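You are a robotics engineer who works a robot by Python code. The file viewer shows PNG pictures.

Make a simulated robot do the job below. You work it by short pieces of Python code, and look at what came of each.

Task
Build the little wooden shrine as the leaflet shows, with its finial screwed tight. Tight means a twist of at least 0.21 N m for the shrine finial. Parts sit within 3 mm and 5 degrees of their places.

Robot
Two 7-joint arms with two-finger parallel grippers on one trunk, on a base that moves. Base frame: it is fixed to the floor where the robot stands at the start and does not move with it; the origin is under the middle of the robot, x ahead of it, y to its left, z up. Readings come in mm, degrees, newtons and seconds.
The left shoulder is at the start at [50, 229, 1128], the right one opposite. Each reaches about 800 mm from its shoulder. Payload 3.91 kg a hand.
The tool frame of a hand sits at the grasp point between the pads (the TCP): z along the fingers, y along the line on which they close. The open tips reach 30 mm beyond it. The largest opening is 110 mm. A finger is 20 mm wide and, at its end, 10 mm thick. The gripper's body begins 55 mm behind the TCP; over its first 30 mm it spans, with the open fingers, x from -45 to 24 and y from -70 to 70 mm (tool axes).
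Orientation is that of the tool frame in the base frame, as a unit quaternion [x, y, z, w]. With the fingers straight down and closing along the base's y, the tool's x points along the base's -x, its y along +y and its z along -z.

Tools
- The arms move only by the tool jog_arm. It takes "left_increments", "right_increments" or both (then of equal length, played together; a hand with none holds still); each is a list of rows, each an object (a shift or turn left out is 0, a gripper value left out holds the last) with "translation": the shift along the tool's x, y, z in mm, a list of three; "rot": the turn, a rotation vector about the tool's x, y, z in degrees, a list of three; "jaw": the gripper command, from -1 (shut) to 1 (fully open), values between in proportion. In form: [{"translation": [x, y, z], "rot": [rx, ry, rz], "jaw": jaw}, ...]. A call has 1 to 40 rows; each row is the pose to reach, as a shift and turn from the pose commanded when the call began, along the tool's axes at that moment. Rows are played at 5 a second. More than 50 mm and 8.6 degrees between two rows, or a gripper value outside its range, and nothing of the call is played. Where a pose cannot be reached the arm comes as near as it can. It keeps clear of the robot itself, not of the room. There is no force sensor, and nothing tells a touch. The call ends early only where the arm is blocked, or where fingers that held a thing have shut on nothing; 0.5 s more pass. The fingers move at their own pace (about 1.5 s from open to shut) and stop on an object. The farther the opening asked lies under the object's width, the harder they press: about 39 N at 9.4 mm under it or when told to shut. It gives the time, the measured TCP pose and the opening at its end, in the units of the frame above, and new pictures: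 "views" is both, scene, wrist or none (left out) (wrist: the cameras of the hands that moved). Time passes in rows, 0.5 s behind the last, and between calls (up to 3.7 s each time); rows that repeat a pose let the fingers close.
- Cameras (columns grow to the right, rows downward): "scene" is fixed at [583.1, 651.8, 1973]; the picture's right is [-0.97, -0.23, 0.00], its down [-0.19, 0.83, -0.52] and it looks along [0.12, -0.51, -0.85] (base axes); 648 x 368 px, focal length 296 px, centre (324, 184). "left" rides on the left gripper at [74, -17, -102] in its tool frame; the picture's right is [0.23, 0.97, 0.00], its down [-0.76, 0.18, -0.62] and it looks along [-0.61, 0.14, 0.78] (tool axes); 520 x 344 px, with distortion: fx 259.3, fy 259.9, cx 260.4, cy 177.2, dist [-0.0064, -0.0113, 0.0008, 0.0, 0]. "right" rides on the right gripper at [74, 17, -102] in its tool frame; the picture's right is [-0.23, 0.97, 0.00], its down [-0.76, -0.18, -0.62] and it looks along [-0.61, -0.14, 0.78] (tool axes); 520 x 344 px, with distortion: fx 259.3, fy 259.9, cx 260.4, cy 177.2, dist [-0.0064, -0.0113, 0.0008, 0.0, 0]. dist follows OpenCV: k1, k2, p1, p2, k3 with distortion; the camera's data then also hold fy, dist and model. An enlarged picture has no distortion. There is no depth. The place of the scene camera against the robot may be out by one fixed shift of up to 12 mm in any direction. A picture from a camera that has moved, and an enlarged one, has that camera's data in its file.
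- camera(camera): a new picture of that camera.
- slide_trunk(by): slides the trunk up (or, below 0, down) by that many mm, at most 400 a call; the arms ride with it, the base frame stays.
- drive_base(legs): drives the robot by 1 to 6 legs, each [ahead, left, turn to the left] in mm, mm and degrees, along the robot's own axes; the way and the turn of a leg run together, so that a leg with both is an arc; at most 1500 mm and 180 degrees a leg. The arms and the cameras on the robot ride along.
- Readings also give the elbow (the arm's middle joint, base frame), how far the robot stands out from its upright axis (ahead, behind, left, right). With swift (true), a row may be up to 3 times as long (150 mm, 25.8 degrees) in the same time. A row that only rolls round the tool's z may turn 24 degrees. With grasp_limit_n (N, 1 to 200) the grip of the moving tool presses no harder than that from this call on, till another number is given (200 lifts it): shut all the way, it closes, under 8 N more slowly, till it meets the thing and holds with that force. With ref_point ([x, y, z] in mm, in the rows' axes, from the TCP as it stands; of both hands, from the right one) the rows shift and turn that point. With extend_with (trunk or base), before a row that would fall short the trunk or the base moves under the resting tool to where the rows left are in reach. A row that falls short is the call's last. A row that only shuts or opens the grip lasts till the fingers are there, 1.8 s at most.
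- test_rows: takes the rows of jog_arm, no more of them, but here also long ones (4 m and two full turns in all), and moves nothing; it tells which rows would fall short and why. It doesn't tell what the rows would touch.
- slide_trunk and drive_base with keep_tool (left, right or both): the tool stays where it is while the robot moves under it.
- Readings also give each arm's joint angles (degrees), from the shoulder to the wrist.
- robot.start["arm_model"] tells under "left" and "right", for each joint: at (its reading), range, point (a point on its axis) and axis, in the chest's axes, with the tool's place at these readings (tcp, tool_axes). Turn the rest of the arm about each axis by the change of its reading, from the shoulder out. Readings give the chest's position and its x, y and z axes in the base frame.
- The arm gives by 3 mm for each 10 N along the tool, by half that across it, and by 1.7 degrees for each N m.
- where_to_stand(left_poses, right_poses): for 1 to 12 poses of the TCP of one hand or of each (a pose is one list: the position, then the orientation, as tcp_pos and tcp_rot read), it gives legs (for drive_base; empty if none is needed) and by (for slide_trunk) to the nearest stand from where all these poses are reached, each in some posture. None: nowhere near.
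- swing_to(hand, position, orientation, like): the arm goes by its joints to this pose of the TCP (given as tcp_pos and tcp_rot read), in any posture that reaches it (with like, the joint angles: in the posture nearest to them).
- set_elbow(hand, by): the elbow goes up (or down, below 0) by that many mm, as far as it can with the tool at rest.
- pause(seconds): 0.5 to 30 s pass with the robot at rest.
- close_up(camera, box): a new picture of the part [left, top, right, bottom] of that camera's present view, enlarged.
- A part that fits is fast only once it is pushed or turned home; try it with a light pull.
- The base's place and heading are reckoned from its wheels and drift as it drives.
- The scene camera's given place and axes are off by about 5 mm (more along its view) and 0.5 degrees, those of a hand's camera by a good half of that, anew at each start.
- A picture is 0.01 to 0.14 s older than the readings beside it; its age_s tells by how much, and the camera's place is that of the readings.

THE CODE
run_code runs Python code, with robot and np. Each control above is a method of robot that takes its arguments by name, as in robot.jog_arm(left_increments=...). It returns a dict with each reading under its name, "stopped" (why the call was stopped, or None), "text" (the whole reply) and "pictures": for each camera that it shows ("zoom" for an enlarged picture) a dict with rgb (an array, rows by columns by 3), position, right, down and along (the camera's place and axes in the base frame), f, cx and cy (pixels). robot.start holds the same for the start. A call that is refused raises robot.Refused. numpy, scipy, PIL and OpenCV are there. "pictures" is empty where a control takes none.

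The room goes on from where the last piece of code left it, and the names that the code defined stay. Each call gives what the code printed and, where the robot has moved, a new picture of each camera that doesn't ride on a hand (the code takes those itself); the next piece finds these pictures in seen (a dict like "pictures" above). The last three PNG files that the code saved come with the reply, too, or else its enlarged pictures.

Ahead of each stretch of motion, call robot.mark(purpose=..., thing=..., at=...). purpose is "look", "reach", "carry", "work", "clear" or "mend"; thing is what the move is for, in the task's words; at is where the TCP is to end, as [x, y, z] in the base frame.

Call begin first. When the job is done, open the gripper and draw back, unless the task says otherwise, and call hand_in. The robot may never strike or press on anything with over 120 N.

Request:
begin()

```text
The code runs in /workdir/runs/start0.
clock: 0.0
left_tcp_pos: [505.5, 42.0, 1071.5]
left_tcp_rot: [-0.001, 1.0, 0.0, 0.001]
left_finger_gap: 110.0
left_joint angles: [104.5, 15.2, -87.2, 74.7, -78.1, 99.9, -119.1]
left_elbow: [343.4, 289.6, 1204.2]
right_tcp_pos: [317.6, -360.1, 1081.8]
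right_tcp_rot: [0.0, 1.0, 0.0, 0.001]
right_finger_gap: 110.1
right_joint angles: [-3.2, 105.5, 24.5, 121.8, -65.5, 98.9, -142.4]
right_elbow: [73.0, -528.0, 1218.1]
trunk travel left (down, up): [-348.0, 155.0]
robot x, y, heading: [-2.3, 4.0, 0.1]
stands out: [551.0, 295.0, 353.0, 596.0]
chest position: [-0.5, 0.7, 1127.8]
chest axes: [[1.0, 0.0, 0.0], [0.0, 1.0, 0.0], [0.0, 0.0, 1.0]]
at 0 s; pictures: scene
```

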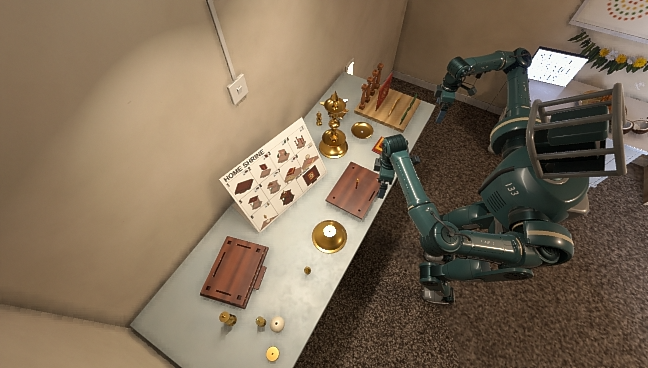

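```python
from PIL import Image
import os, json
print(os.getcwd())
print({k:(v if k not in('pictures',) else None) for k,v in robot.start.items()})
def save(p,name,scale=1):
    im=Image.fromarray(np.asarray(p['rgb']).astype(np.uint8))
    if scale!=1: im=im.resize((int(im.width*scale),int(im.height*scale)),Image.LANCZOS)
    im.save(name)
r=robot.close_up(camera='scene',box=[210,110,340,240])
print(r['text']); 
p=r['pictures']['zoom']; print(p['rgb'].shape,{k:v for k,v in p.items() if k!='rgb'})
save(p,'leaf.png',2)
```

```text
/workdir/runs/start0
{'stopped': None, 'text': 'clock: 0.0\nleft_tcp_pos: [505.5, 42.0, 1071.5]\nleft_tcp_rot: [-0.001, 1.0, 0.0, 0.001]\nleft_finger_gap: 110.0\nleft_joint angles: [104.5, 15.2, -87.2, 74.7, -78.1, 99.9, -119.1]\nleft_elbow: [343.4, 289.6, 1204.2]\nright_tcp_pos: [317.6, -360.1, 1081.8]\nright_tcp_rot: [0.0, 1.0, 0.0, 0.001]\nright_finger_gap: 110.1\nright_joint angles: [-3.2, 105.5, 24.5, 121.8, -65.5, 98.9, -142.4]\nright_elbow: [73.0, -528.0, 1218.1]\ntrunk travel left (down, up): [-348.0, 155.0]\nrobot x, y, heading: [-2.3, 4.0, 0.1]\nstands out: [551.0, 295.0, 353.0, 596.0]\nchest position: [-0.5, 0.7, 1127.8]\nchest axes: [[1.0, 0.0, 0.0], [0.0, 1.0, 0.0], [0.0, 0.0, 1.0]]', 'clock': 0.0, 'left_tcp_pos': [505.5, 42.0, 1071.5], 'left_tcp_rot': [-0.001, 1.0, 0.0, 0.001], 'left_finger_gap': 110.0, 'left_joint angles': [104.5, 15.2, -87.2, 74.7, -78.1, 99.9, -119.1], 'left_elbow': [343.4, 289.6, 1204.2], 'right_tcp_pos': [317.6, -360.1, 1081.8], 'right_tcp_rot': [0.0, 1.0, 0.0, 0.001], 'right_finger_gap': 110.1, 'right_joint angles': [-3.2, 105.5, 24.5, 121.8, -65.5, 98.9, -142.4], 'right_elbow': [73.0, -528.0, 1218.1], 'trunk travel left (down, up)': [-348.0, 155.0], 'robot x, y, heading': [-2.3, 4.0, 0.1], 'stands out': [551.0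, 295.0, 353.0, 596.0], 'chest position': [-0.5, 0.7, 1127.8], 'chest axes': [[1.0, 0.0, 0.0], [0.0, 1.0, 0.0], [0.0, 0.0, 1.0]], 'pictures': None, 'arm_model': {'left': {'at': [104.55, 15.15, -87.2, 74.67, -78.11, 99.92, -119.09], 'range': [[-66.0, 170.0], [-23.0, 147.0], [-147.0, 147.0], [2.0, 144.0], [-164.0, 164.0], [-115.0, 115.0], [-172.0, 172.0]], 'point': [[50.0, 164.6, 0.0], [50.0, 229.0, 0.0], [136.9, 253.3, 22.6], [344.4, 290.7, 77.4], [407.2, 218.3, 98.1], [504.9, 42.7, 133.4], [504.9, 42.7, 78.4]], 'axis': [[0.0, -1.0, 0.0], [-0.2512, 0.0, 0.9679], [-0.9343, -0.2614, -0.2425], [0.2633, -0.0471, -0.9636], [-0.4789, 0.8607, -0.1729], [0.8737, 0.4864, 0.0011], [-0.0013, 0.0001, 1.0]], 'slides': [False, False, False, False, False, False, False], 'tcp': [505.1, 42.7, -56.6], 'tool_axes': [[-1.0, -0.0002, -0.0013], [-0.0002, 1.0, -0.0001], [0.0013, -0.0001, -1.0]]}, 'right': {'at': [-3.25, 105.48, 24.47, 121.85, -65.52, 98.88, -142.44], 'range': [[-66.0, 170.0], [-23.0, 147.0], [-147.0, 147.0], [2.0, 144.0], [-164.0, 164.0], [-115.0, 115.0], [-172.0, 172.0]], 'point': [[50.0, -164.6, 0.0], [50.0, -229.0, 0.0], [51.4, -318.6, 24.8], [73.3, -525.5, 89.6], [158.6, -482.9, 112.6], [318.3, -360.0, 144.0], [318.3, -360.0, 89.0]], 'axis': [[0.0, -1.0, 0.0], [-0.9984, 0.0, 0.0567], [0.0151, -0.9637, 0.2665], [-0.3639, 0.243, 0.8992], [0.7831, 0.6024, 0.1542], [-0.6097, 0.7926, -0.0002], [0.0, -0.0002, -1.0]], 'slides': [False, False, False, False, False, False, False], 'tcp': [318.3, -360.1, -46.0], 'tool_axes': [[-1.0, -0.0001, 0.0], [-0.0001, 1.0, -0.0002], [0.0, -0.0002, -1.0]]}}}
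2.83 times; it has an f, cx and cy of its own
(368, 648, 3) {'position': array([ 583.1,  651.8, 1973. ]), 'right': array([-0.9736, -0.2284,  0.    ]), 'down': array([-0.1947,  0.83  , -0.5227]), 'along': array([ 0.1194, -0.5089, -0.8525]), 'f': 838.0, 'cx': 462.7, 'cy': 209.5, 'age_s': 0.1}
at 0 s; pictures: leaf.png
```

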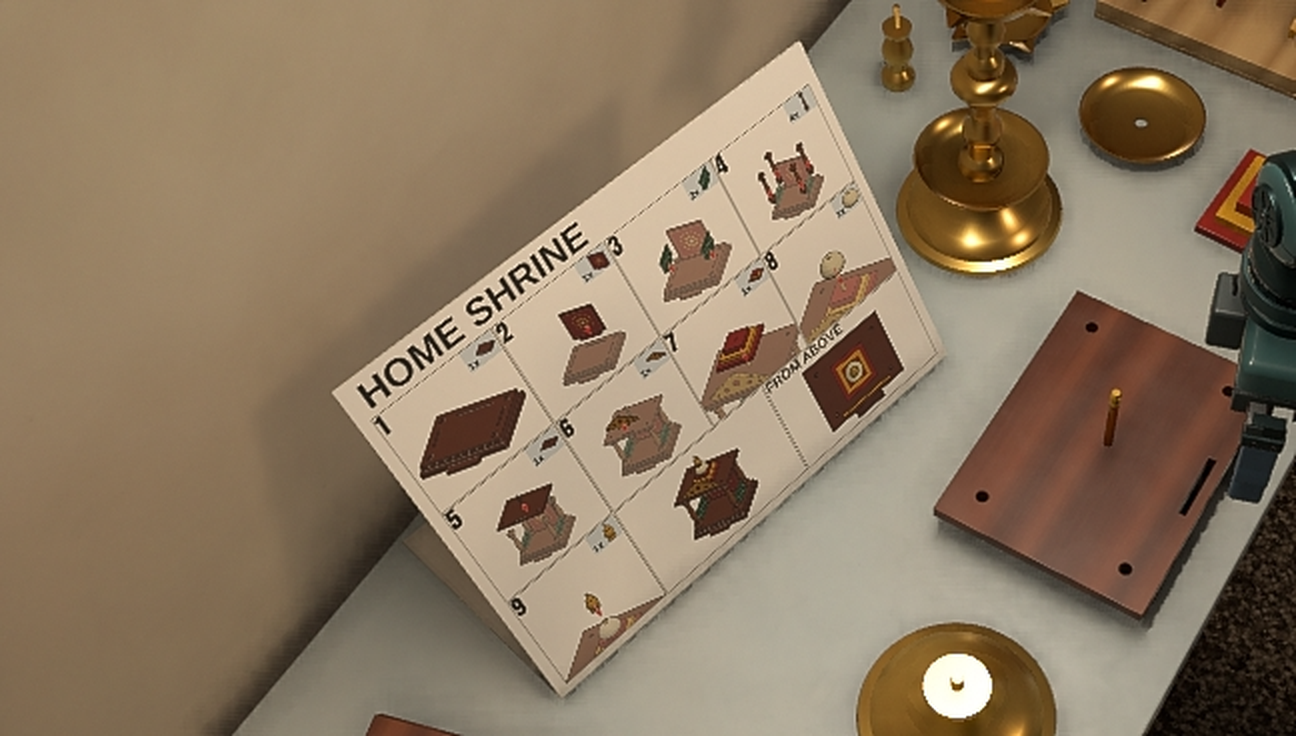

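```python
import cv2
def zoom(cam,cx,cy,w,h=None):
    if h is None: h=w*(368/648 if cam=='scene' else 344/520)
    r=robot.close_up(camera=cam,box=[cx-w/2,cy-h/2,cx+w/2,cy+h/2])
    return r['pictures']['zoom']
def mosaic(x0,y0,x1,y1,S=6):
    W=int((x1-x0)*S);H=int((y1-y0)*S)
    out=np.zeros((H,W,3),np.float32);wt=np.zeros((H,W,1),np.float32)
    nx=int(np.ceil((x1-x0-108)/100))+1; ny=int(np.ceil((y1-y0-61)/55))+1
    for cx in np.linspace(x0+54,max(x0+54,x1-54),max(nx,1)):
        for cy in np.linspace(y0+30.67,max(y0+30.67,y1-30.67),max(ny,1)):
            p=zoom('scene',cx,cy,108)
            s=p['f']/296
            # zoom pixel u=(x-324)*s+cx
            k=S/s
            M=np.array([[k,0,(324-x0)*S-p['cx']*k],[0,k,(184-y0)*S-p['cy']*k]])
            out+=cv2.warpAffine(p['rgb'].astype(np.float32),M,(W,H),flags=cv2.INTER_LINEAR)
            wt[...,0]+=cv2.warpAffine(np.ones(p['rgb'].shape[:2],np.float32),M,(W,H),flags=cv2.INTER_LINEAR)
    q=dict(p); q['rgb']=np.clip(out/np.maximum(wt,1e-3),0,255).astype(np.uint8); q['f']=296*S; q['cx']=(324-x0)*S; q['cy']=(184-y0)*S
    return q
M0=mosaic(180,50,450,368)
print(M0['rgb'].shape,M0['f'],M0['cx'],M0['cy'])
save(M0,'m0.png')
# rectify leaflet
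def z2m(u,v): return ((u/2-462.7)/838*M0['f']+M0['cx'],(v/2-209.5)/838*M0['f']+M0['cy'])
src=np.float32([z2m(332,392),z2m(801,41),z2m(944,356),z2m(563,695)])
Hh=cv2.getPerspectiveTransform(src,np.float32([[0,0],[1680,0],[1680,1188],[0,1188]]))
Image.fromarray(cv2.warpPerspective(M0['rgb'],Hh,(1680,1188),flags=cv2.INTER_CUBIC)).save('leafr.png')
```

```text
(1908, 1620, 3) 1776 864 804
at 0 s; pictures: m0.png, leafr.png
```

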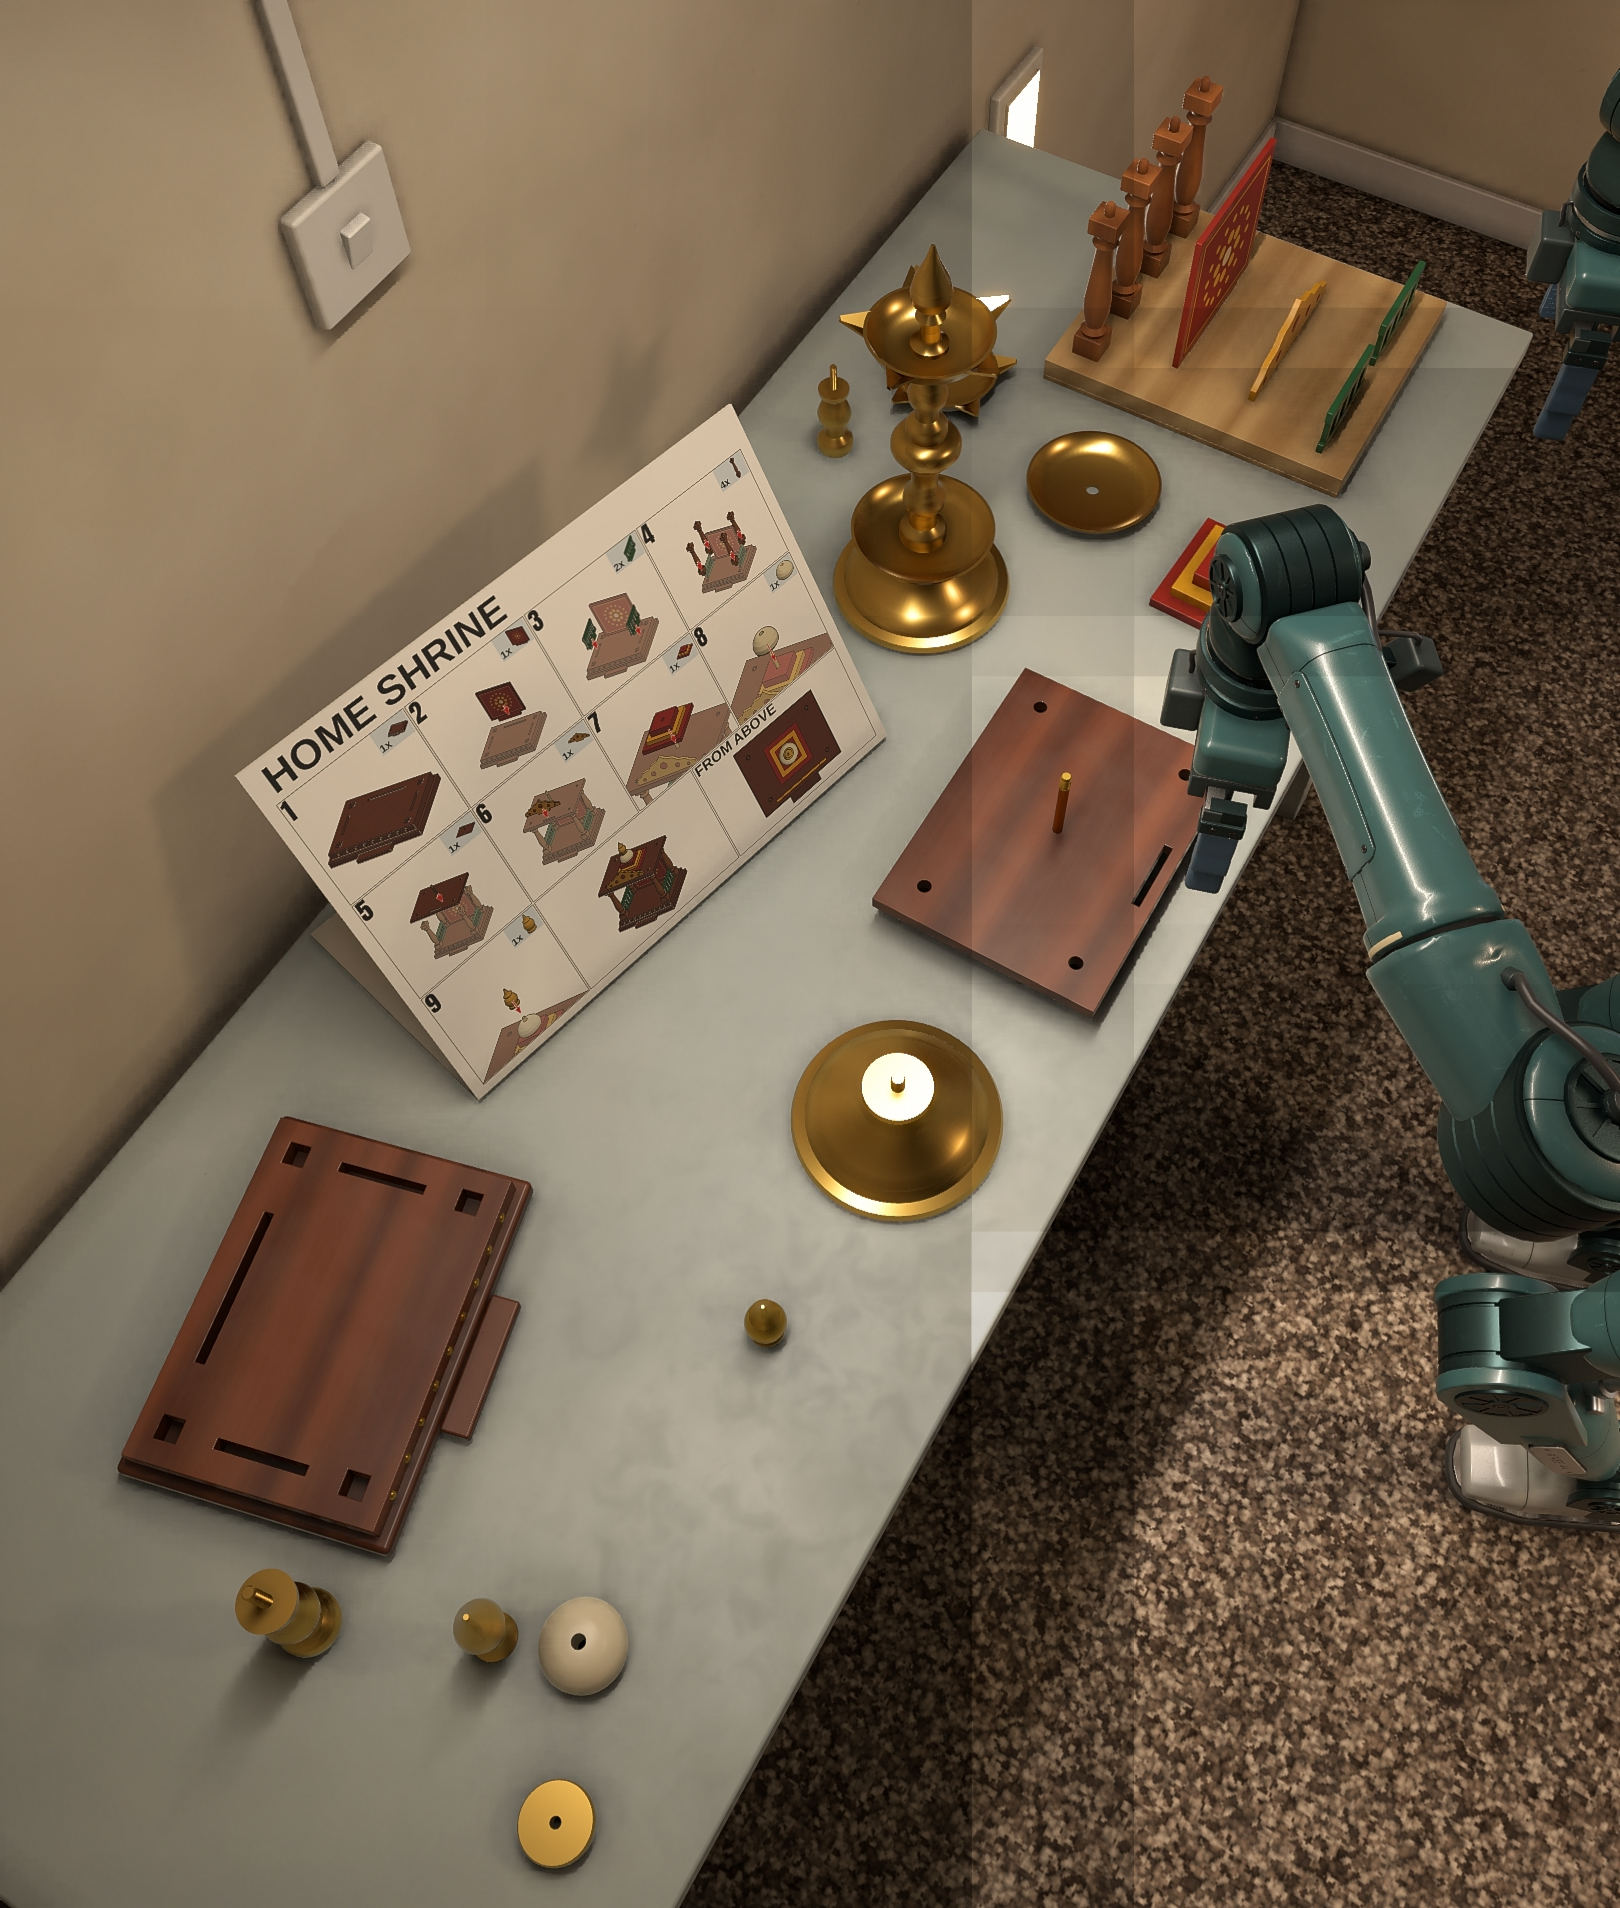

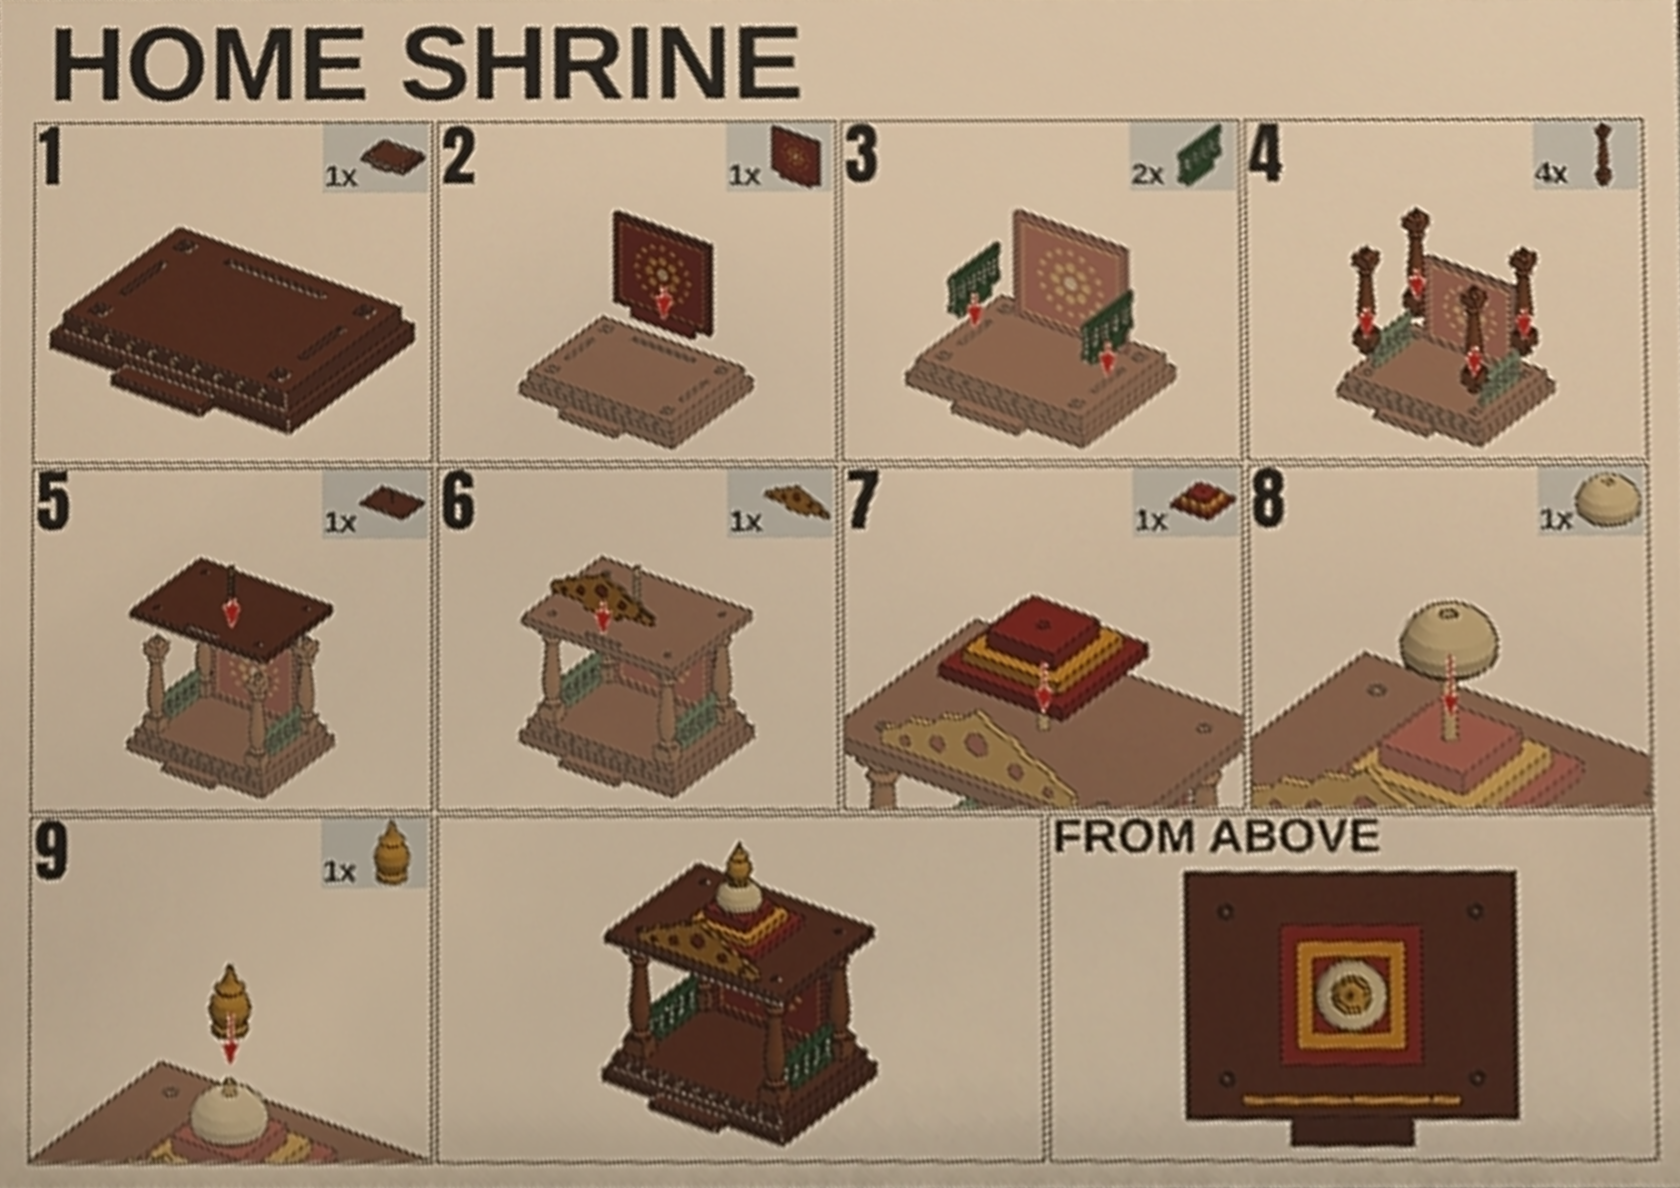

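```python
L0=robot.camera(camera='left'); R0=robot.camera(camera='right')
print(L0['text'])
pl=L0['pictures']['left']; pr=R0['pictures']['right']
for p in (pl,pr): print({k:v for k,v in p.items() if k!='rgb'})
save(pl,'l.png',2); save(pr,'r.png',2)
print([m for m in dir(robot) if not m.startswith('_')])
```

```text
taken
{'position': array([ 431.8,   25.5, 1174. ]), 'right': array([-2.278e-01,  9.737e-01, -4.000e-04]), 'down': array([0.7615, 0.1784, 0.6232]), 'along': array([ 0.6069,  0.1416, -0.7821]), 'f': 259.3, 'cx': 260.4, 'cy': 177.2, 'fy': 259.9, 'dist': array([-0.0064, -0.0113,  0.0008,  0.    ,  0.    ]), 'model': 'radial', 'age_s': 0.016}
{'position': array([ 244.7, -342.5, 1183.7]), 'right': array([ 0.2278,  0.9737, -0.    ]), 'down': array([ 0.7613, -0.1781,  0.6234]), 'along': array([ 0.607 , -0.1421, -0.7818]), 'f': 259.3, 'cx': 260.4, 'cy': 177.2, 'fy': 259.9, 'dist': array([-0.0064, -0.0113,  0.0008,  0.    ,  0.    ]), 'model': 'radial', 'age_s': 0.021}
['Refused', 'start']
at 0 s; pictures: l.png, r.png
```

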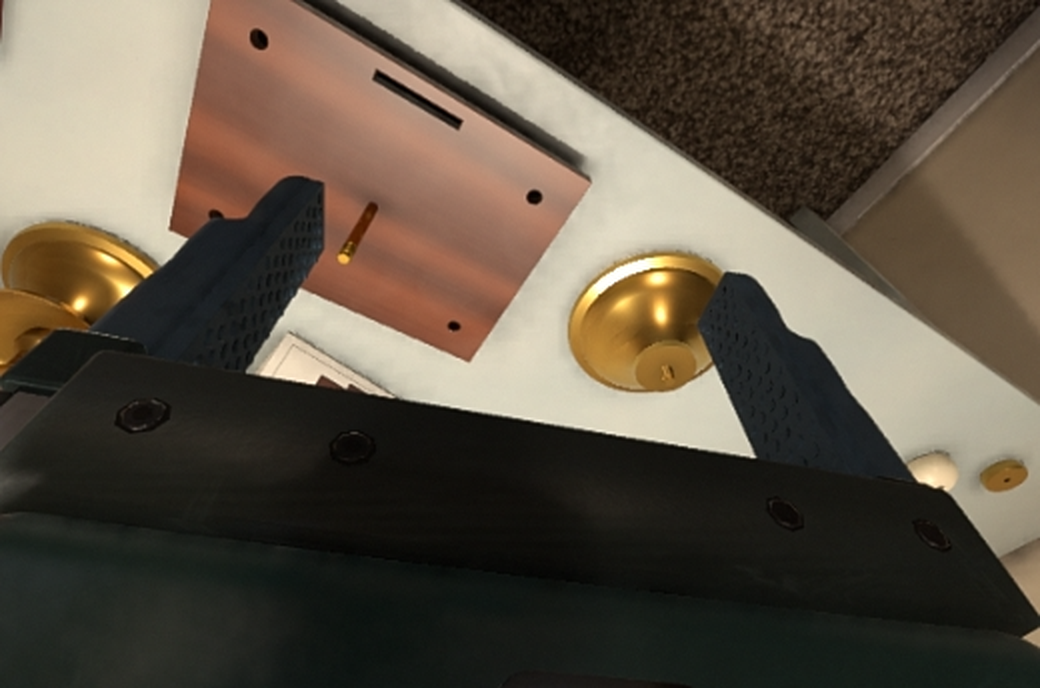

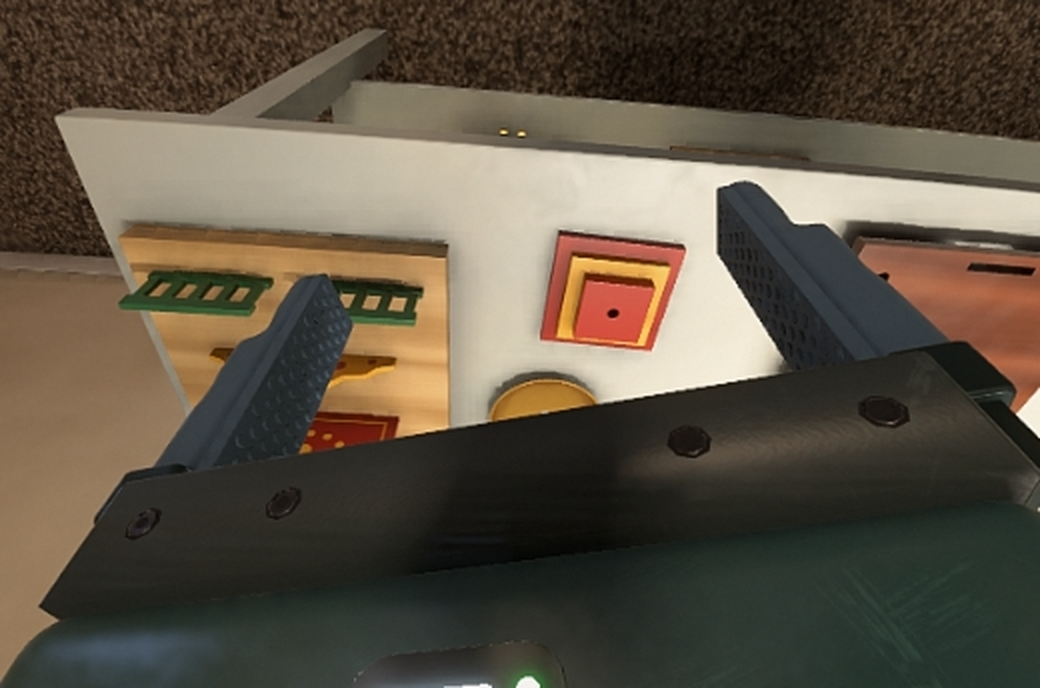

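```python
from scipy.spatial.transform import Rotation as Ro
from scipy.optimize import least_squares
np.set_printoptions(precision=2,suppress=True,linewidth=160)
def hmosaic(cam,x0=0,y0=0,x1=520,y1=260,S=3):
    if cam=='scene': w0,h0,f0,c0x,c0y=648,368,296,324,184
    else: w0,h0,f0,c0x,c0y=520,344,259.3,260.4,177.2
    W=int((x1-x0)*S);H=int((y1-y0)*S)
    w=w0/S;h=h0/S
    out=np.zeros((H,W,3),np.float32);wt=np.zeros((H,W,1),np.float32)
    nx=max(1,int(np.ceil((x1-x0-w)/(w*.93)))+1); ny=max(1,int(np.ceil((y1-y0-h)/(h*.93)))+1)
    for cx in np.linspace(x0+w/2,max(x0+w/2,x1-w/2),nx):
        for cy in np.linspace(y0+h/2,max(y0+h/2,y1-h/2),ny):
            cx_=min(max(cx,w/2),w0-w/2); cy_=min(max(cy,h/2),h0-h/2)
            p=robot.close_up(camera=cam,box=[max(0,cx_-w/2),max(0,cy_-h/2),min(w0,cx_+w/2),min(h0,cy_+h/2)])['pictures']['zoom']
            k=S*f0/p['f']
            M=np.array([[k,0,(c0x-x0)*S-p['cx']*k],[0,k,(c0y-y0)*S-p['cy']*k]])
            out+=cv2.warpAffine(p['rgb'].astype(np.float32),M,(W,H),flags=cv2.INTER_LINEAR)
            wt[...,0]+=cv2.warpAffine(np.ones(p['rgb'].shape[:2],np.float32),M,(W,H),flags=cv2.INTER_LINEAR)
    q=dict(p); q['rgb']=np.clip(out/np.maximum(wt,1e-3),0,255).astype(np.uint8); q['f']=f0*S; q['cx']=(c0x-x0)*S; q['cy']=(c0y-y0)*S
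    q['cam']=cam
    return q
def ray(p,u,v):
    d=np.array(p['along'])+np.array(p['right'])*(u-p['cx'])/p['f']+np.array(p['down'])*(v-p['cy'])/p['f']
    return np.array(p['position'],float),d/np.linalg.norm(d)
def onz(p,u,v,z):
    o,d=ray(p,u,v); return o+d*(z-o[2])/d[2]
def proj(p,X):
    X=np.asarray(X,float)-p['position']
    z=X@p['along']
    return np.stack([X@p['right']/z*p['f']+p['cx'],X@p['down']/z*p['f']+p['cy']],-1)
def tri(*obs):
    A=np.zeros((3,3));b=np.zeros(3)
    rs=[ray(*o) for o in obs]
    for o,d in rs:
        P=np.eye(3)-np.outer(d,d);A+=P;b+=P@o
    X=np.linalg.solve(A,b)
    return X,np.array([np.linalg.norm(np.cross(X-o,d)) for o,d in rs])
def crop(p,u,v,w,h=None,k=3,name=None,grid=True,pts=None):
    from PIL import ImageDraw
    h=h or w
    x0=int(u-w/2);y0=int(v-h/2)
    im=Image.fromarray(p['rgb']).crop((x0,y0,x0+w,y0+h)).resize((int(w*k),int(h*k)),Image.BICUBIC)
    d=ImageDraw.Draw(im)
    if grid:
        st=10 if k>=5 else (20 if k>=2.5 else 50)
        for x in range((x0//st+1)*st,x0+w,st):
            X=(x+.5-x0)*k; d.line([(X,0),(X,8)],fill=(0,255,255)); d.text((X-8,9),str(x),fill=(0,255,255))
        for y in range((y0//st+1)*st,y0+h,st):
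            Y=(y+.5-y0)*k; d.line([(0,Y),(8,Y)],fill=(0,255,255)); d.text((9,Y-5),str(y),fill=(0,255,255))
    if pts is not None:
        for q in pts:
            X=(q[0]+.5-x0)*k;Y=(q[1]+.5-y0)*k
            d.line([(X-4,Y),(X+4,Y)],fill=(0,255,0));d.line([(X,Y-4),(X,Y+4)],fill=(0,255,0))
    if name: im.save(name)
    return im
HL0=hmosaic('left');HR0=hmosaic('right')
print({k:v for k,v in HL0.items() if k!='rgb'})
save(HL0,'l.png');save(HR0,'r.png')
```

```text
{'position': array([ 431.8,   25.5, 1174. ]), 'right': array([-0.23,  0.97, -0.  ]), 'down': array([0.76, 0.18, 0.62]), 'along': array([ 0.61,  0.14, -0.78]), 'f': 777.9000000000001, 'cx': 781.1999999999999, 'cy': 531.5999999999999, 'age_s': 0.016, 'cam': 'left'}
at 0 s; pictures: l.png, r.png
```

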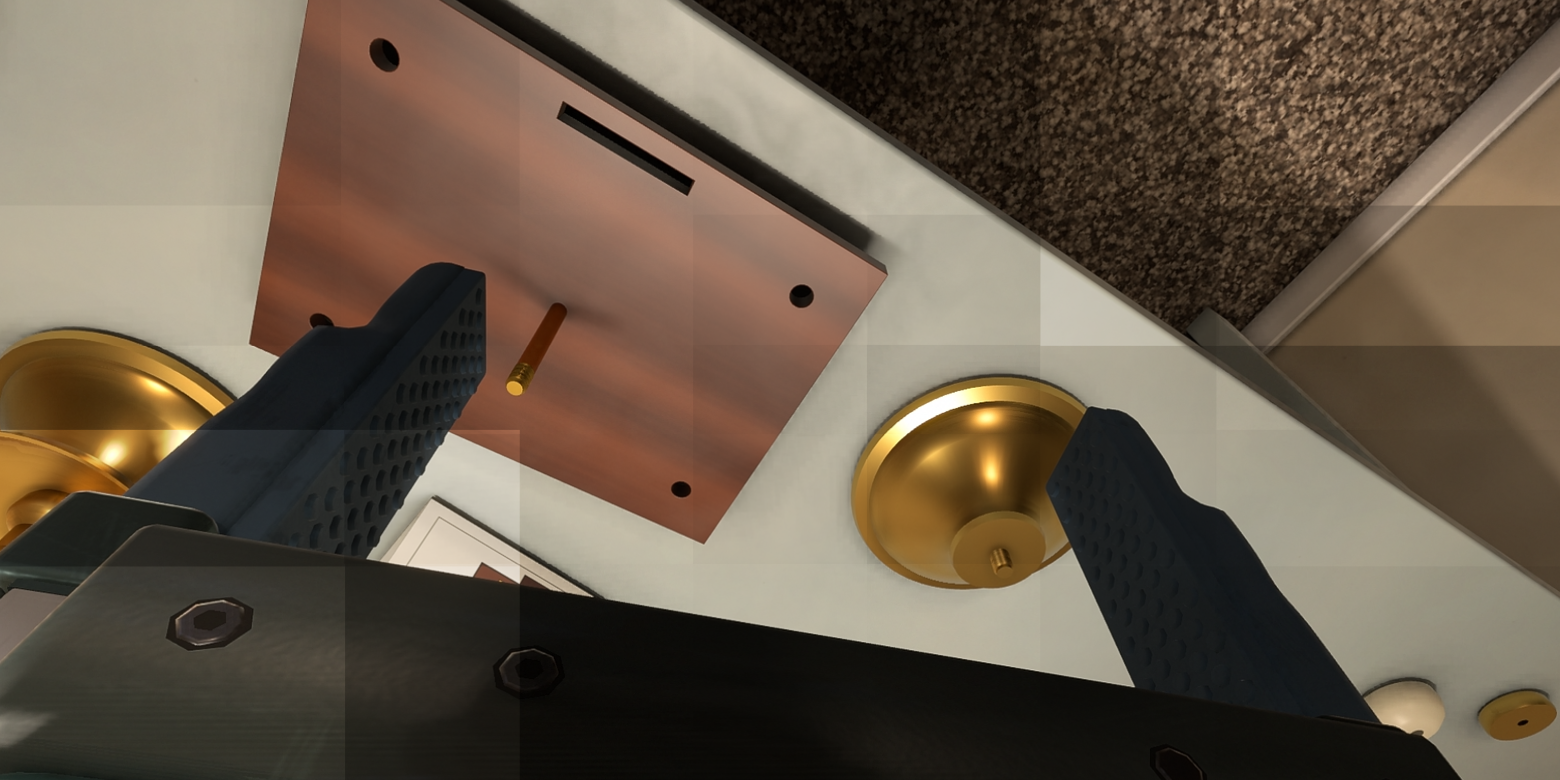

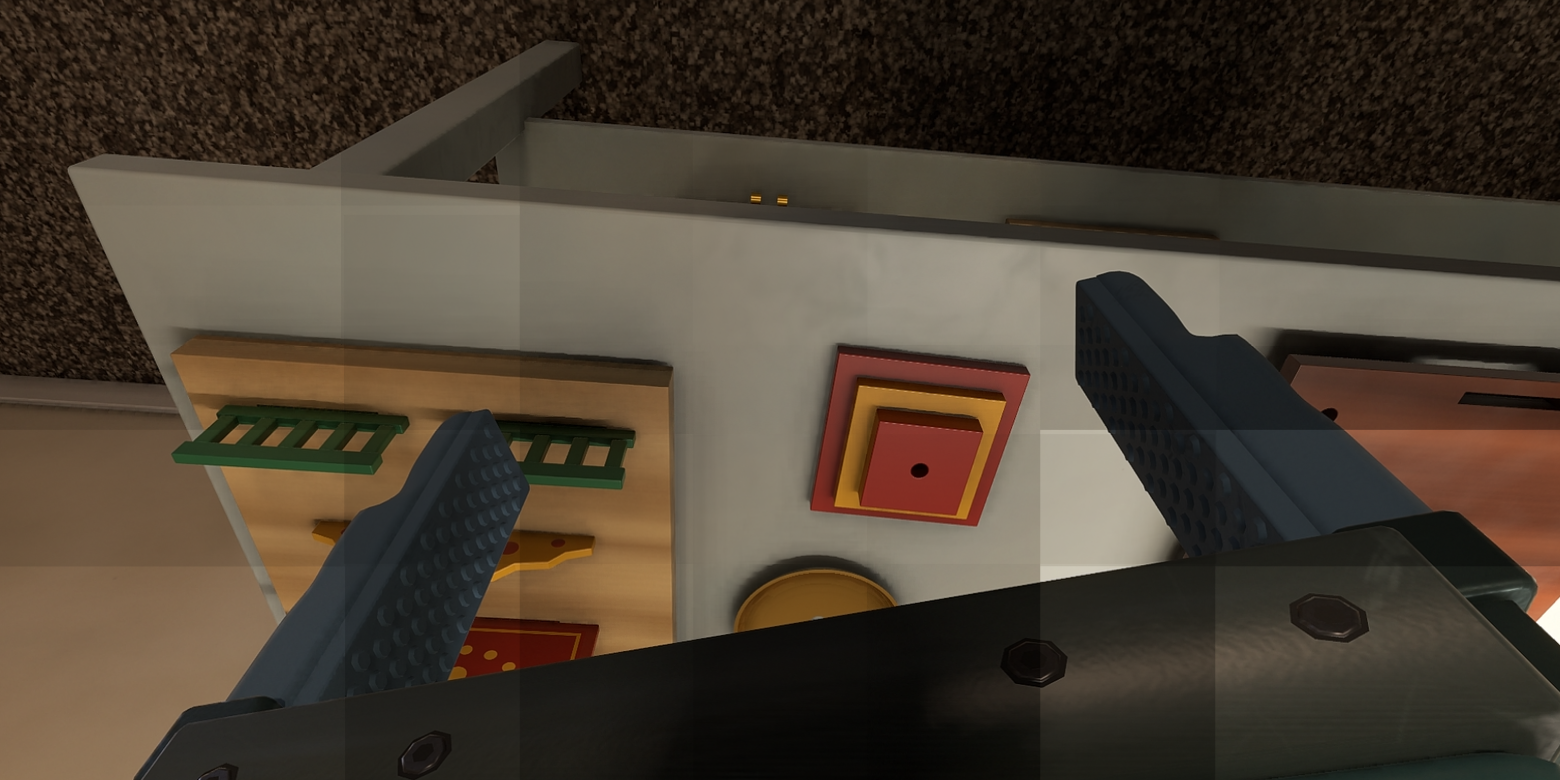

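```python
for n,a,b in [('h f-',(1185,775),(384,55)),('h f+',(1075,963),(801,296)),('h b+',(924,886),(681,489)),('h b-',(1040,707),(320,322)),('rodtop',(1066,776),(514,388)),('corner b+',(873,903),(704,544)),('corner f+',(1095,1012),(887,274)),('corner b-',(1026,669),(249,343)),('disc',(555,1822),(1523,722)),('lampstud',(898,1080),(1002,567)),('leaf corner',(886,740),(434,497))]:
    print(n,*tri((M0,*a),(HL0,*b)))
for n,a,b in [('table corner',(1532,334),(69,168)),('tray corner f+',(1341,482),(668,388)),('tray corner f-',(1447,300),(171,354)),('steps b+',(1150,598),(977,526)),('steps b-',(1210,519),(810,510)),('rail top -',(1423,262),(173,458)),('rail2 top +',(1326,418),(624,484))]:
    print(n,*tri((M0,*a),(HR0,*b)))
print(*tri((HL0,563,102),(HR0,1466,392)))
print(*tri((HL0,557,117),(HR0,1458,405)))
```

```text
h f- [ 509.82 -115.38  823.2 ] [0.9 0.9]
h f+ [564.71  64.92 828.48] [1.17 1.17]
h b+ [683.97  27.85 828.49] [0.54 0.54]
h b- [ 629.91 -153.04  823.45] [0.01 0.01]
rodtop [597.81 -43.53 901.06] [0.39 0.39]
corner b+ [718.59  47.87 827.36] [1.36 1.36]
corner f+ [545.   100.03 830.12] [0.61 0.61]
corner b- [ 647.3  -185.77  825.72] [0.62 0.62]
disc [760.28 658.76 815.76] [0.86 0.86]
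lampstud [665.98 197.77 868.8 ] [0.62 0.62]
leaf corner [ 744.82 -113.37  797.31] [1.16 1.16]
table corner [ 261.   -686.73  797.27] [1.78 1.78]
tray corner f+ [ 420.5  -444.35  820.29] [0.25 0.25]
tray corner f- [ 345.66 -684.8   821.41] [2.38 2.38]
steps b+ [ 560.93 -292.86  807.03] [0.58 0.58]
steps b- [ 524.14 -389.83  807.41] [0.41 0.41]
rail top - [ 379.45 -677.5   867.32] [0.98 0.98]
rail2 top + [ 445.48 -470.7   864.49] [0.6 0.6]
[509.69 -45.64 828.88] [1.3 1.3]
[515.94 -47.8  829.5 ] [1.82 1.82]
at 0 s; pictures: none, as the robot has not moved
```

```python
from PIL import ImageDraw
def ortho(p,z,x0,x1,y0,y1,k=1.0,st=100):
    W=int((y1-y0)*k);H=int((x1-x0)*k)
    ys=y1-(np.arange(W))/k; xs=x1-(np.arange(H))/k
    Y,X=np.meshgrid(ys,xs)
    uv=proj(p,np.stack([X,Y,np.full_like(X,z)],-1)).astype(np.float32)
    im=Image.fromarray(cv2.remap(p['rgb'],uv[...,0],uv[...,1],cv2.INTER_CUBIC))
    d=ImageDraw.Draw(im)
    if st:
      for x in range(int(np.ceil(x0/st))*st,int(x1),st):
        d.line([(0,(x1-x)*k),(12,(x1-x)*k)],fill=(0,255,255)); d.text((14,(x1-x)*k-5),str(x),fill=(0,255,255))
      for y in range(int(np.ceil(y0/st))*st,int(y1),st):
        d.line([((y1-y)*k,0),((y1-y)*k,12)],fill=(0,255,255)); d.text(((y1-y)*k-8,14),str(y),fill=(0,255,255))
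    return im
ortho(M0,800,100,1400,-950,900,0.9).save('o.png')
for n,a,z in [('base hole b-',(297,1155),836),('f-',(469,1202),836),('b+',(169,1429),836),('f+',(354,1485),836),('back slot a',(269,1213),836),('b',(201,1363),836),('side- a',(340,1167),836),('b',(425,1190),836),('side+ a',(216,1444),836),('b',(307,1471),836),
 ('dome',(578,1641),830),('finial small',(763,1307),845),('finial big',(465,1617),870),('pil1',(1090,355),820),('p2',(1125,315),820),('p3',(1155,275),820),('p4',(1185,235),820),('table edge',(680,1905),800),('table edge',(1200,960),800),('table corner',(1532,334),800),('back corner',(975,130),800),('back edge',(0,1290),800),('lamp',(921,582),805)]:
    print(n,onz(M0,*a,z))
crop(M0,765,1322,120,k=6,name='f1.png');crop(M0,530,1640,240,140,k=5,name='f2.png')
```

```text
base hole b- [1049.11  328.3   836.  ]
f- [925.86 332.74 836.  ]
b+ [1056.88  512.01  836.  ]
f+ [933.32 516.76 836.  ]
back slot a [1051.45  369.86  836.  ]
b [1054.41  470.25  836.  ]
side- a [1017.9   329.59  836.  ]
b [957.05 331.63 836.  ]
side+ a [1024.93  513.65  836.  ]
b [964.29 515.69 836.  ]
dome [774.94 567.59 830.  ]
finial small [717.96 357.73 845.  ]
finial big [834.66 573.36 870.  ]
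pil1 [ 654.7  -545.13  820.  ]
p2 [ 631.8  -602.76  820.  ]
p3 [ 612.67 -661.27  820.  ]
p4 [ 592.87 -721.8   820.  ]
table edge [682.37 681.02 800.  ]
table edge [476.17  26.13 800.  ]
table corner [ 262.38 -685.91  800.  ]
back corner [ 820.59 -851.21  800.  ]
back edge [1219.08  450.72  800.  ]
lamp [ 750.01 -268.13  805.  ]
at 0 s; pictures: o.png, f1.png, f2.png
```

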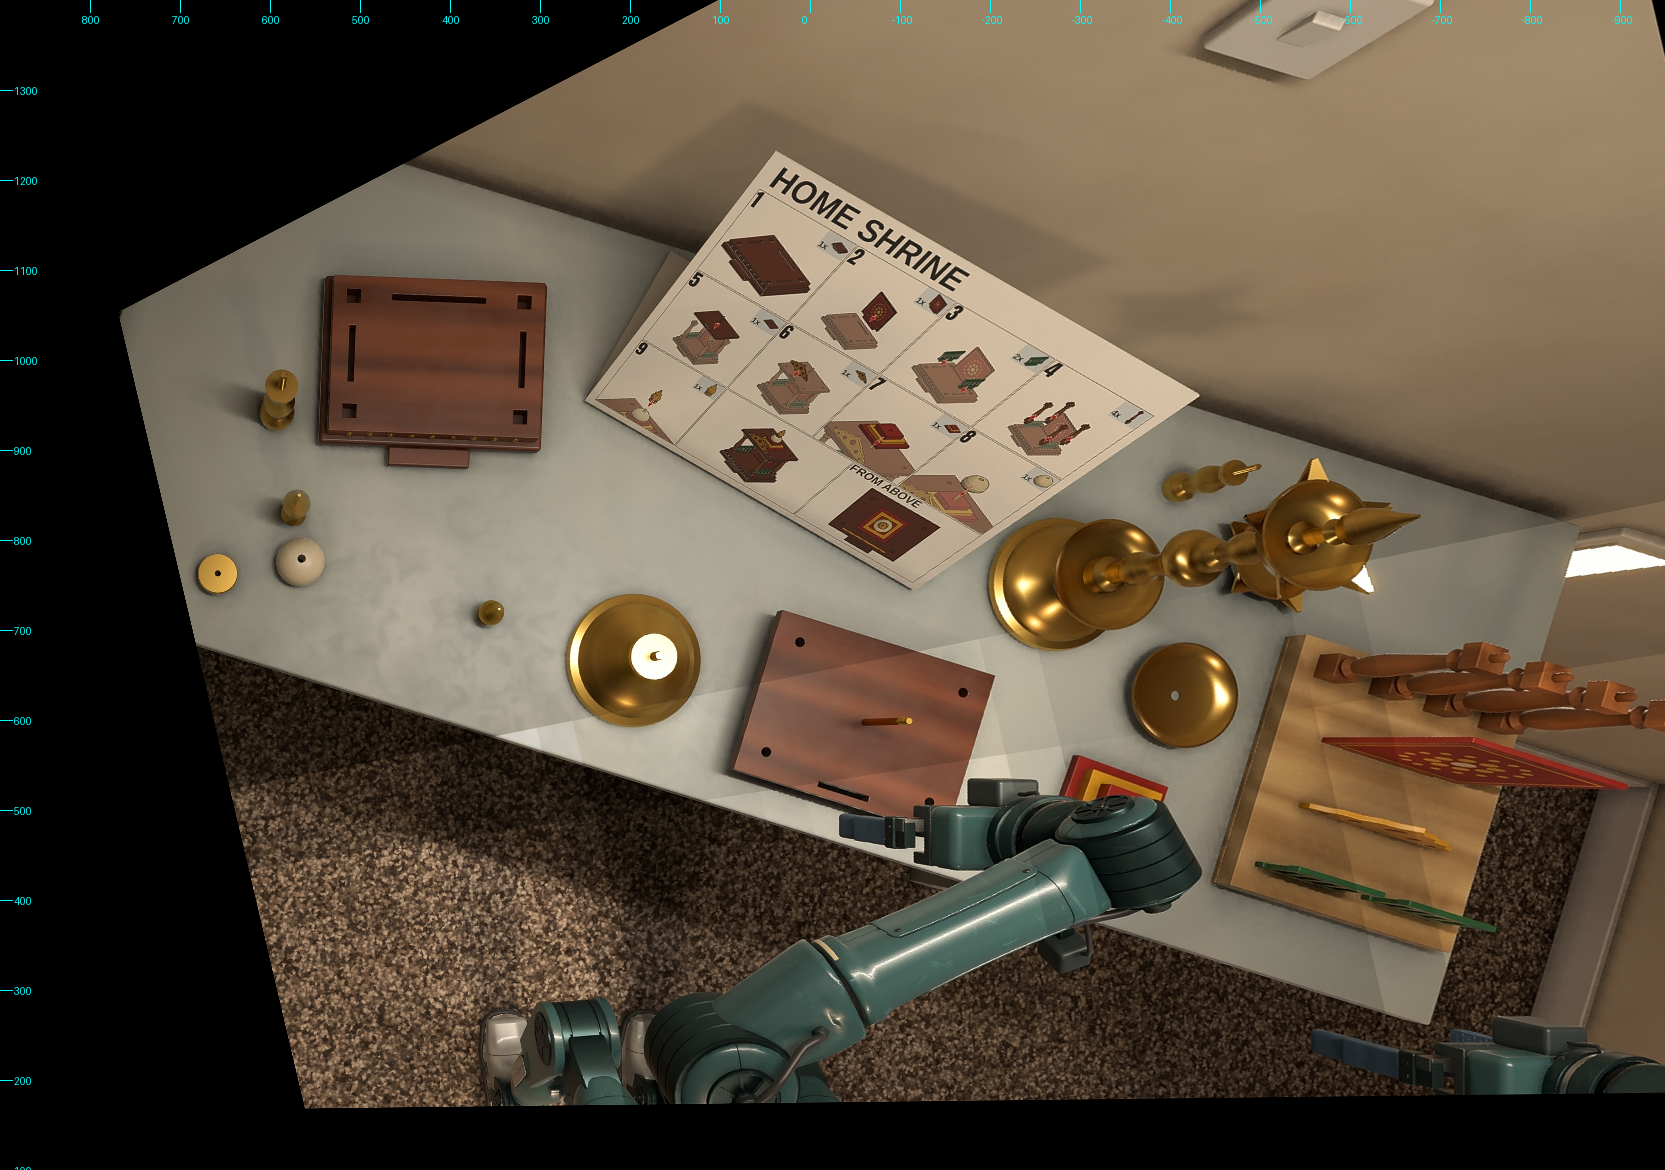

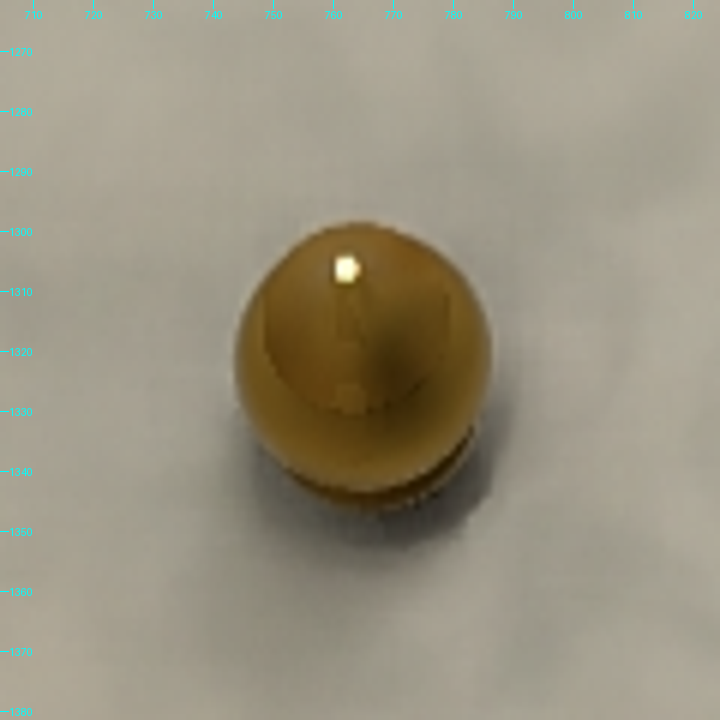

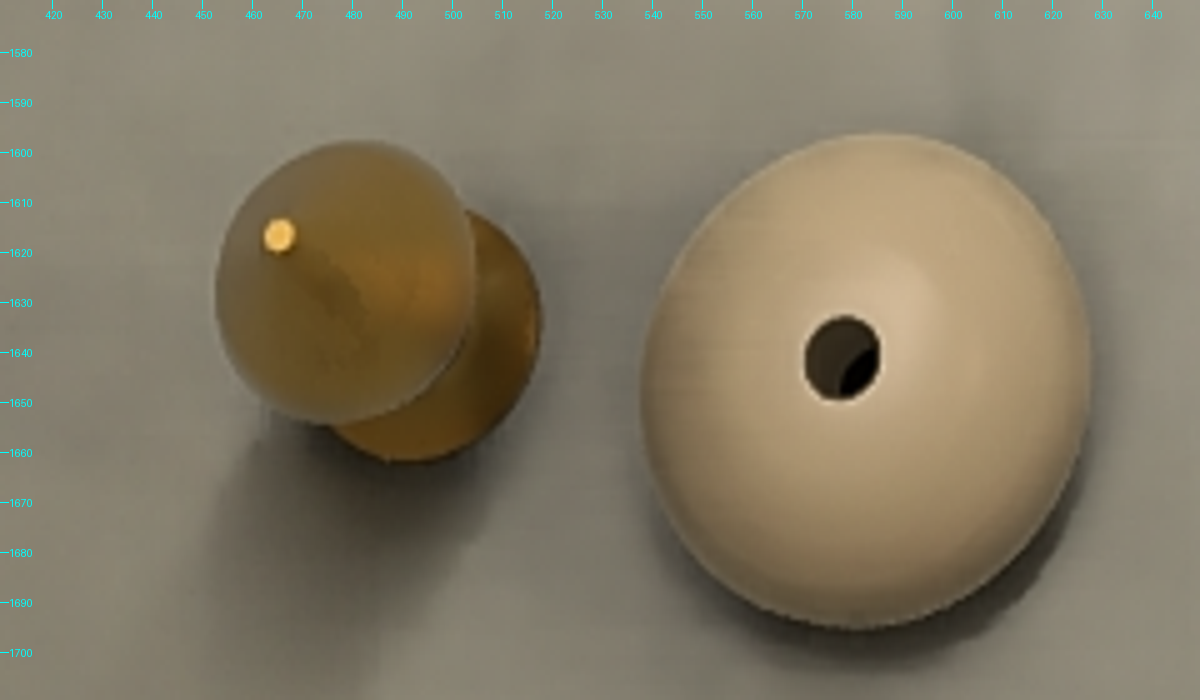

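```python
M1=hmosaic('scene',330,0,648,368,S=4); save(M1,'m1.png')
TA=np.radians(-17.08); U=np.array([np.cos(TA),np.sin(TA),0]); V=np.array([-np.sin(TA),np.cos(TA),0]); Z=np.array([0,0,1.])
def tuv(X): return np.array([X@U,X@V,X[2]])
for a in [(546,41),(578,44)]: print('foot',tuv(onz(HR0,*a,0)))
for z in (100,200,300,400): print('shelf',tuv(onz(HR0,524,120,z)),tuv(onz(HR0,1555,202,z)))
print('edge',tuv(onz(HR0,69,168,800)),tuv(onz(HR0,1555,280,800)))
print('left foot',tuv(onz(HL0,1205,308,0)),'left wall',tuv(onz(HL0,1243,330,0)),tuv(onz(HL0,1555,5,0)))
print('right wall',tuv(onz(HR0,0,378,0)),tuv(onz(HR0,160,385,0)), tuv(onz(M0,1280,165,0)),tuv(onz(M0,1530,255,0)))
def qdown(yaw,tilt=0):
    # yaw 0: tool x=-X, y=+Y ; tilt>0: fingers lean toward tool -x (away from the camera side)
    return Ro.from_euler('z',yaw,degrees=True)*Ro.from_quat([0,1,0,0])*Ro.from_euler('y',-tilt,degrees=True)
for h,P,yw in [('left',[1053,420,950],-92),('left',[1053,420,950],88),('right',[1053,420,950],88),('right',[1049,328,950],88),('left',[655,-545,950],-107)]:
    r=robot.where_to_stand(**{h+'_poses':[list(P)+list(qdown(yw).as_quat())]})
    print(h,P,yw,r['text'])
```

```text
foot [ 486.27 -550.55    0.  ]
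foot [ 486.79 -509.52    0.  ]
shelf [ 560.47 -563.23  100.  ] [566.17 793.27 100.  ]
shelf [ 539.62 -534.84  200.  ] [544.79 696.49 200.  ]
shelf [ 518.77 -506.44  300.  ] [523.41 599.71 300.  ]
shelf [ 497.91 -478.05  400.  ] [502.03 502.93 400.  ]
edge [ 448.85 -575.84  800.  ] [452.26 141.51 800.  ]
left foot [490.67 970.44   0.  ] left wall [ 485.41 1052.08    0.  ] [  -3.97 1034.4     0.  ]
right wall [ 1036.25 -1524.37     0.  ] [ 1031.4  -1261.55     0.  ] [ 1007.33 -1683.37    -0.  ] [  573.4  -1684.55     0.  ]
left [1053, 420, 950] -92 legs: [[375.0, 525.0, 0.0], [0.0, 0.0, -60.0]]
by: 0.0
left [1053, 420, 950] 88 legs: [[375.0, 525.0, 0.0], [0.0, 0.0, -60.0]]
by: 0.0
right [1053, 420, 950] 88 legs: [[375.0, 525.0, 0.0], [0.0, 0.0, 60.0]]
by: 0.0
right [1049, 328, 950] 88 legs: [[375.0, 525.0, 0.0], [0.0, 0.0, 60.0]]
by: 0.0
left [655, -545, 950] -107 legs: [[150.0, -225.0, 0.0], [0.0, 0.0, -60.0]]
by: 0.0
at 0 s; pictures: scene, m1.png
```

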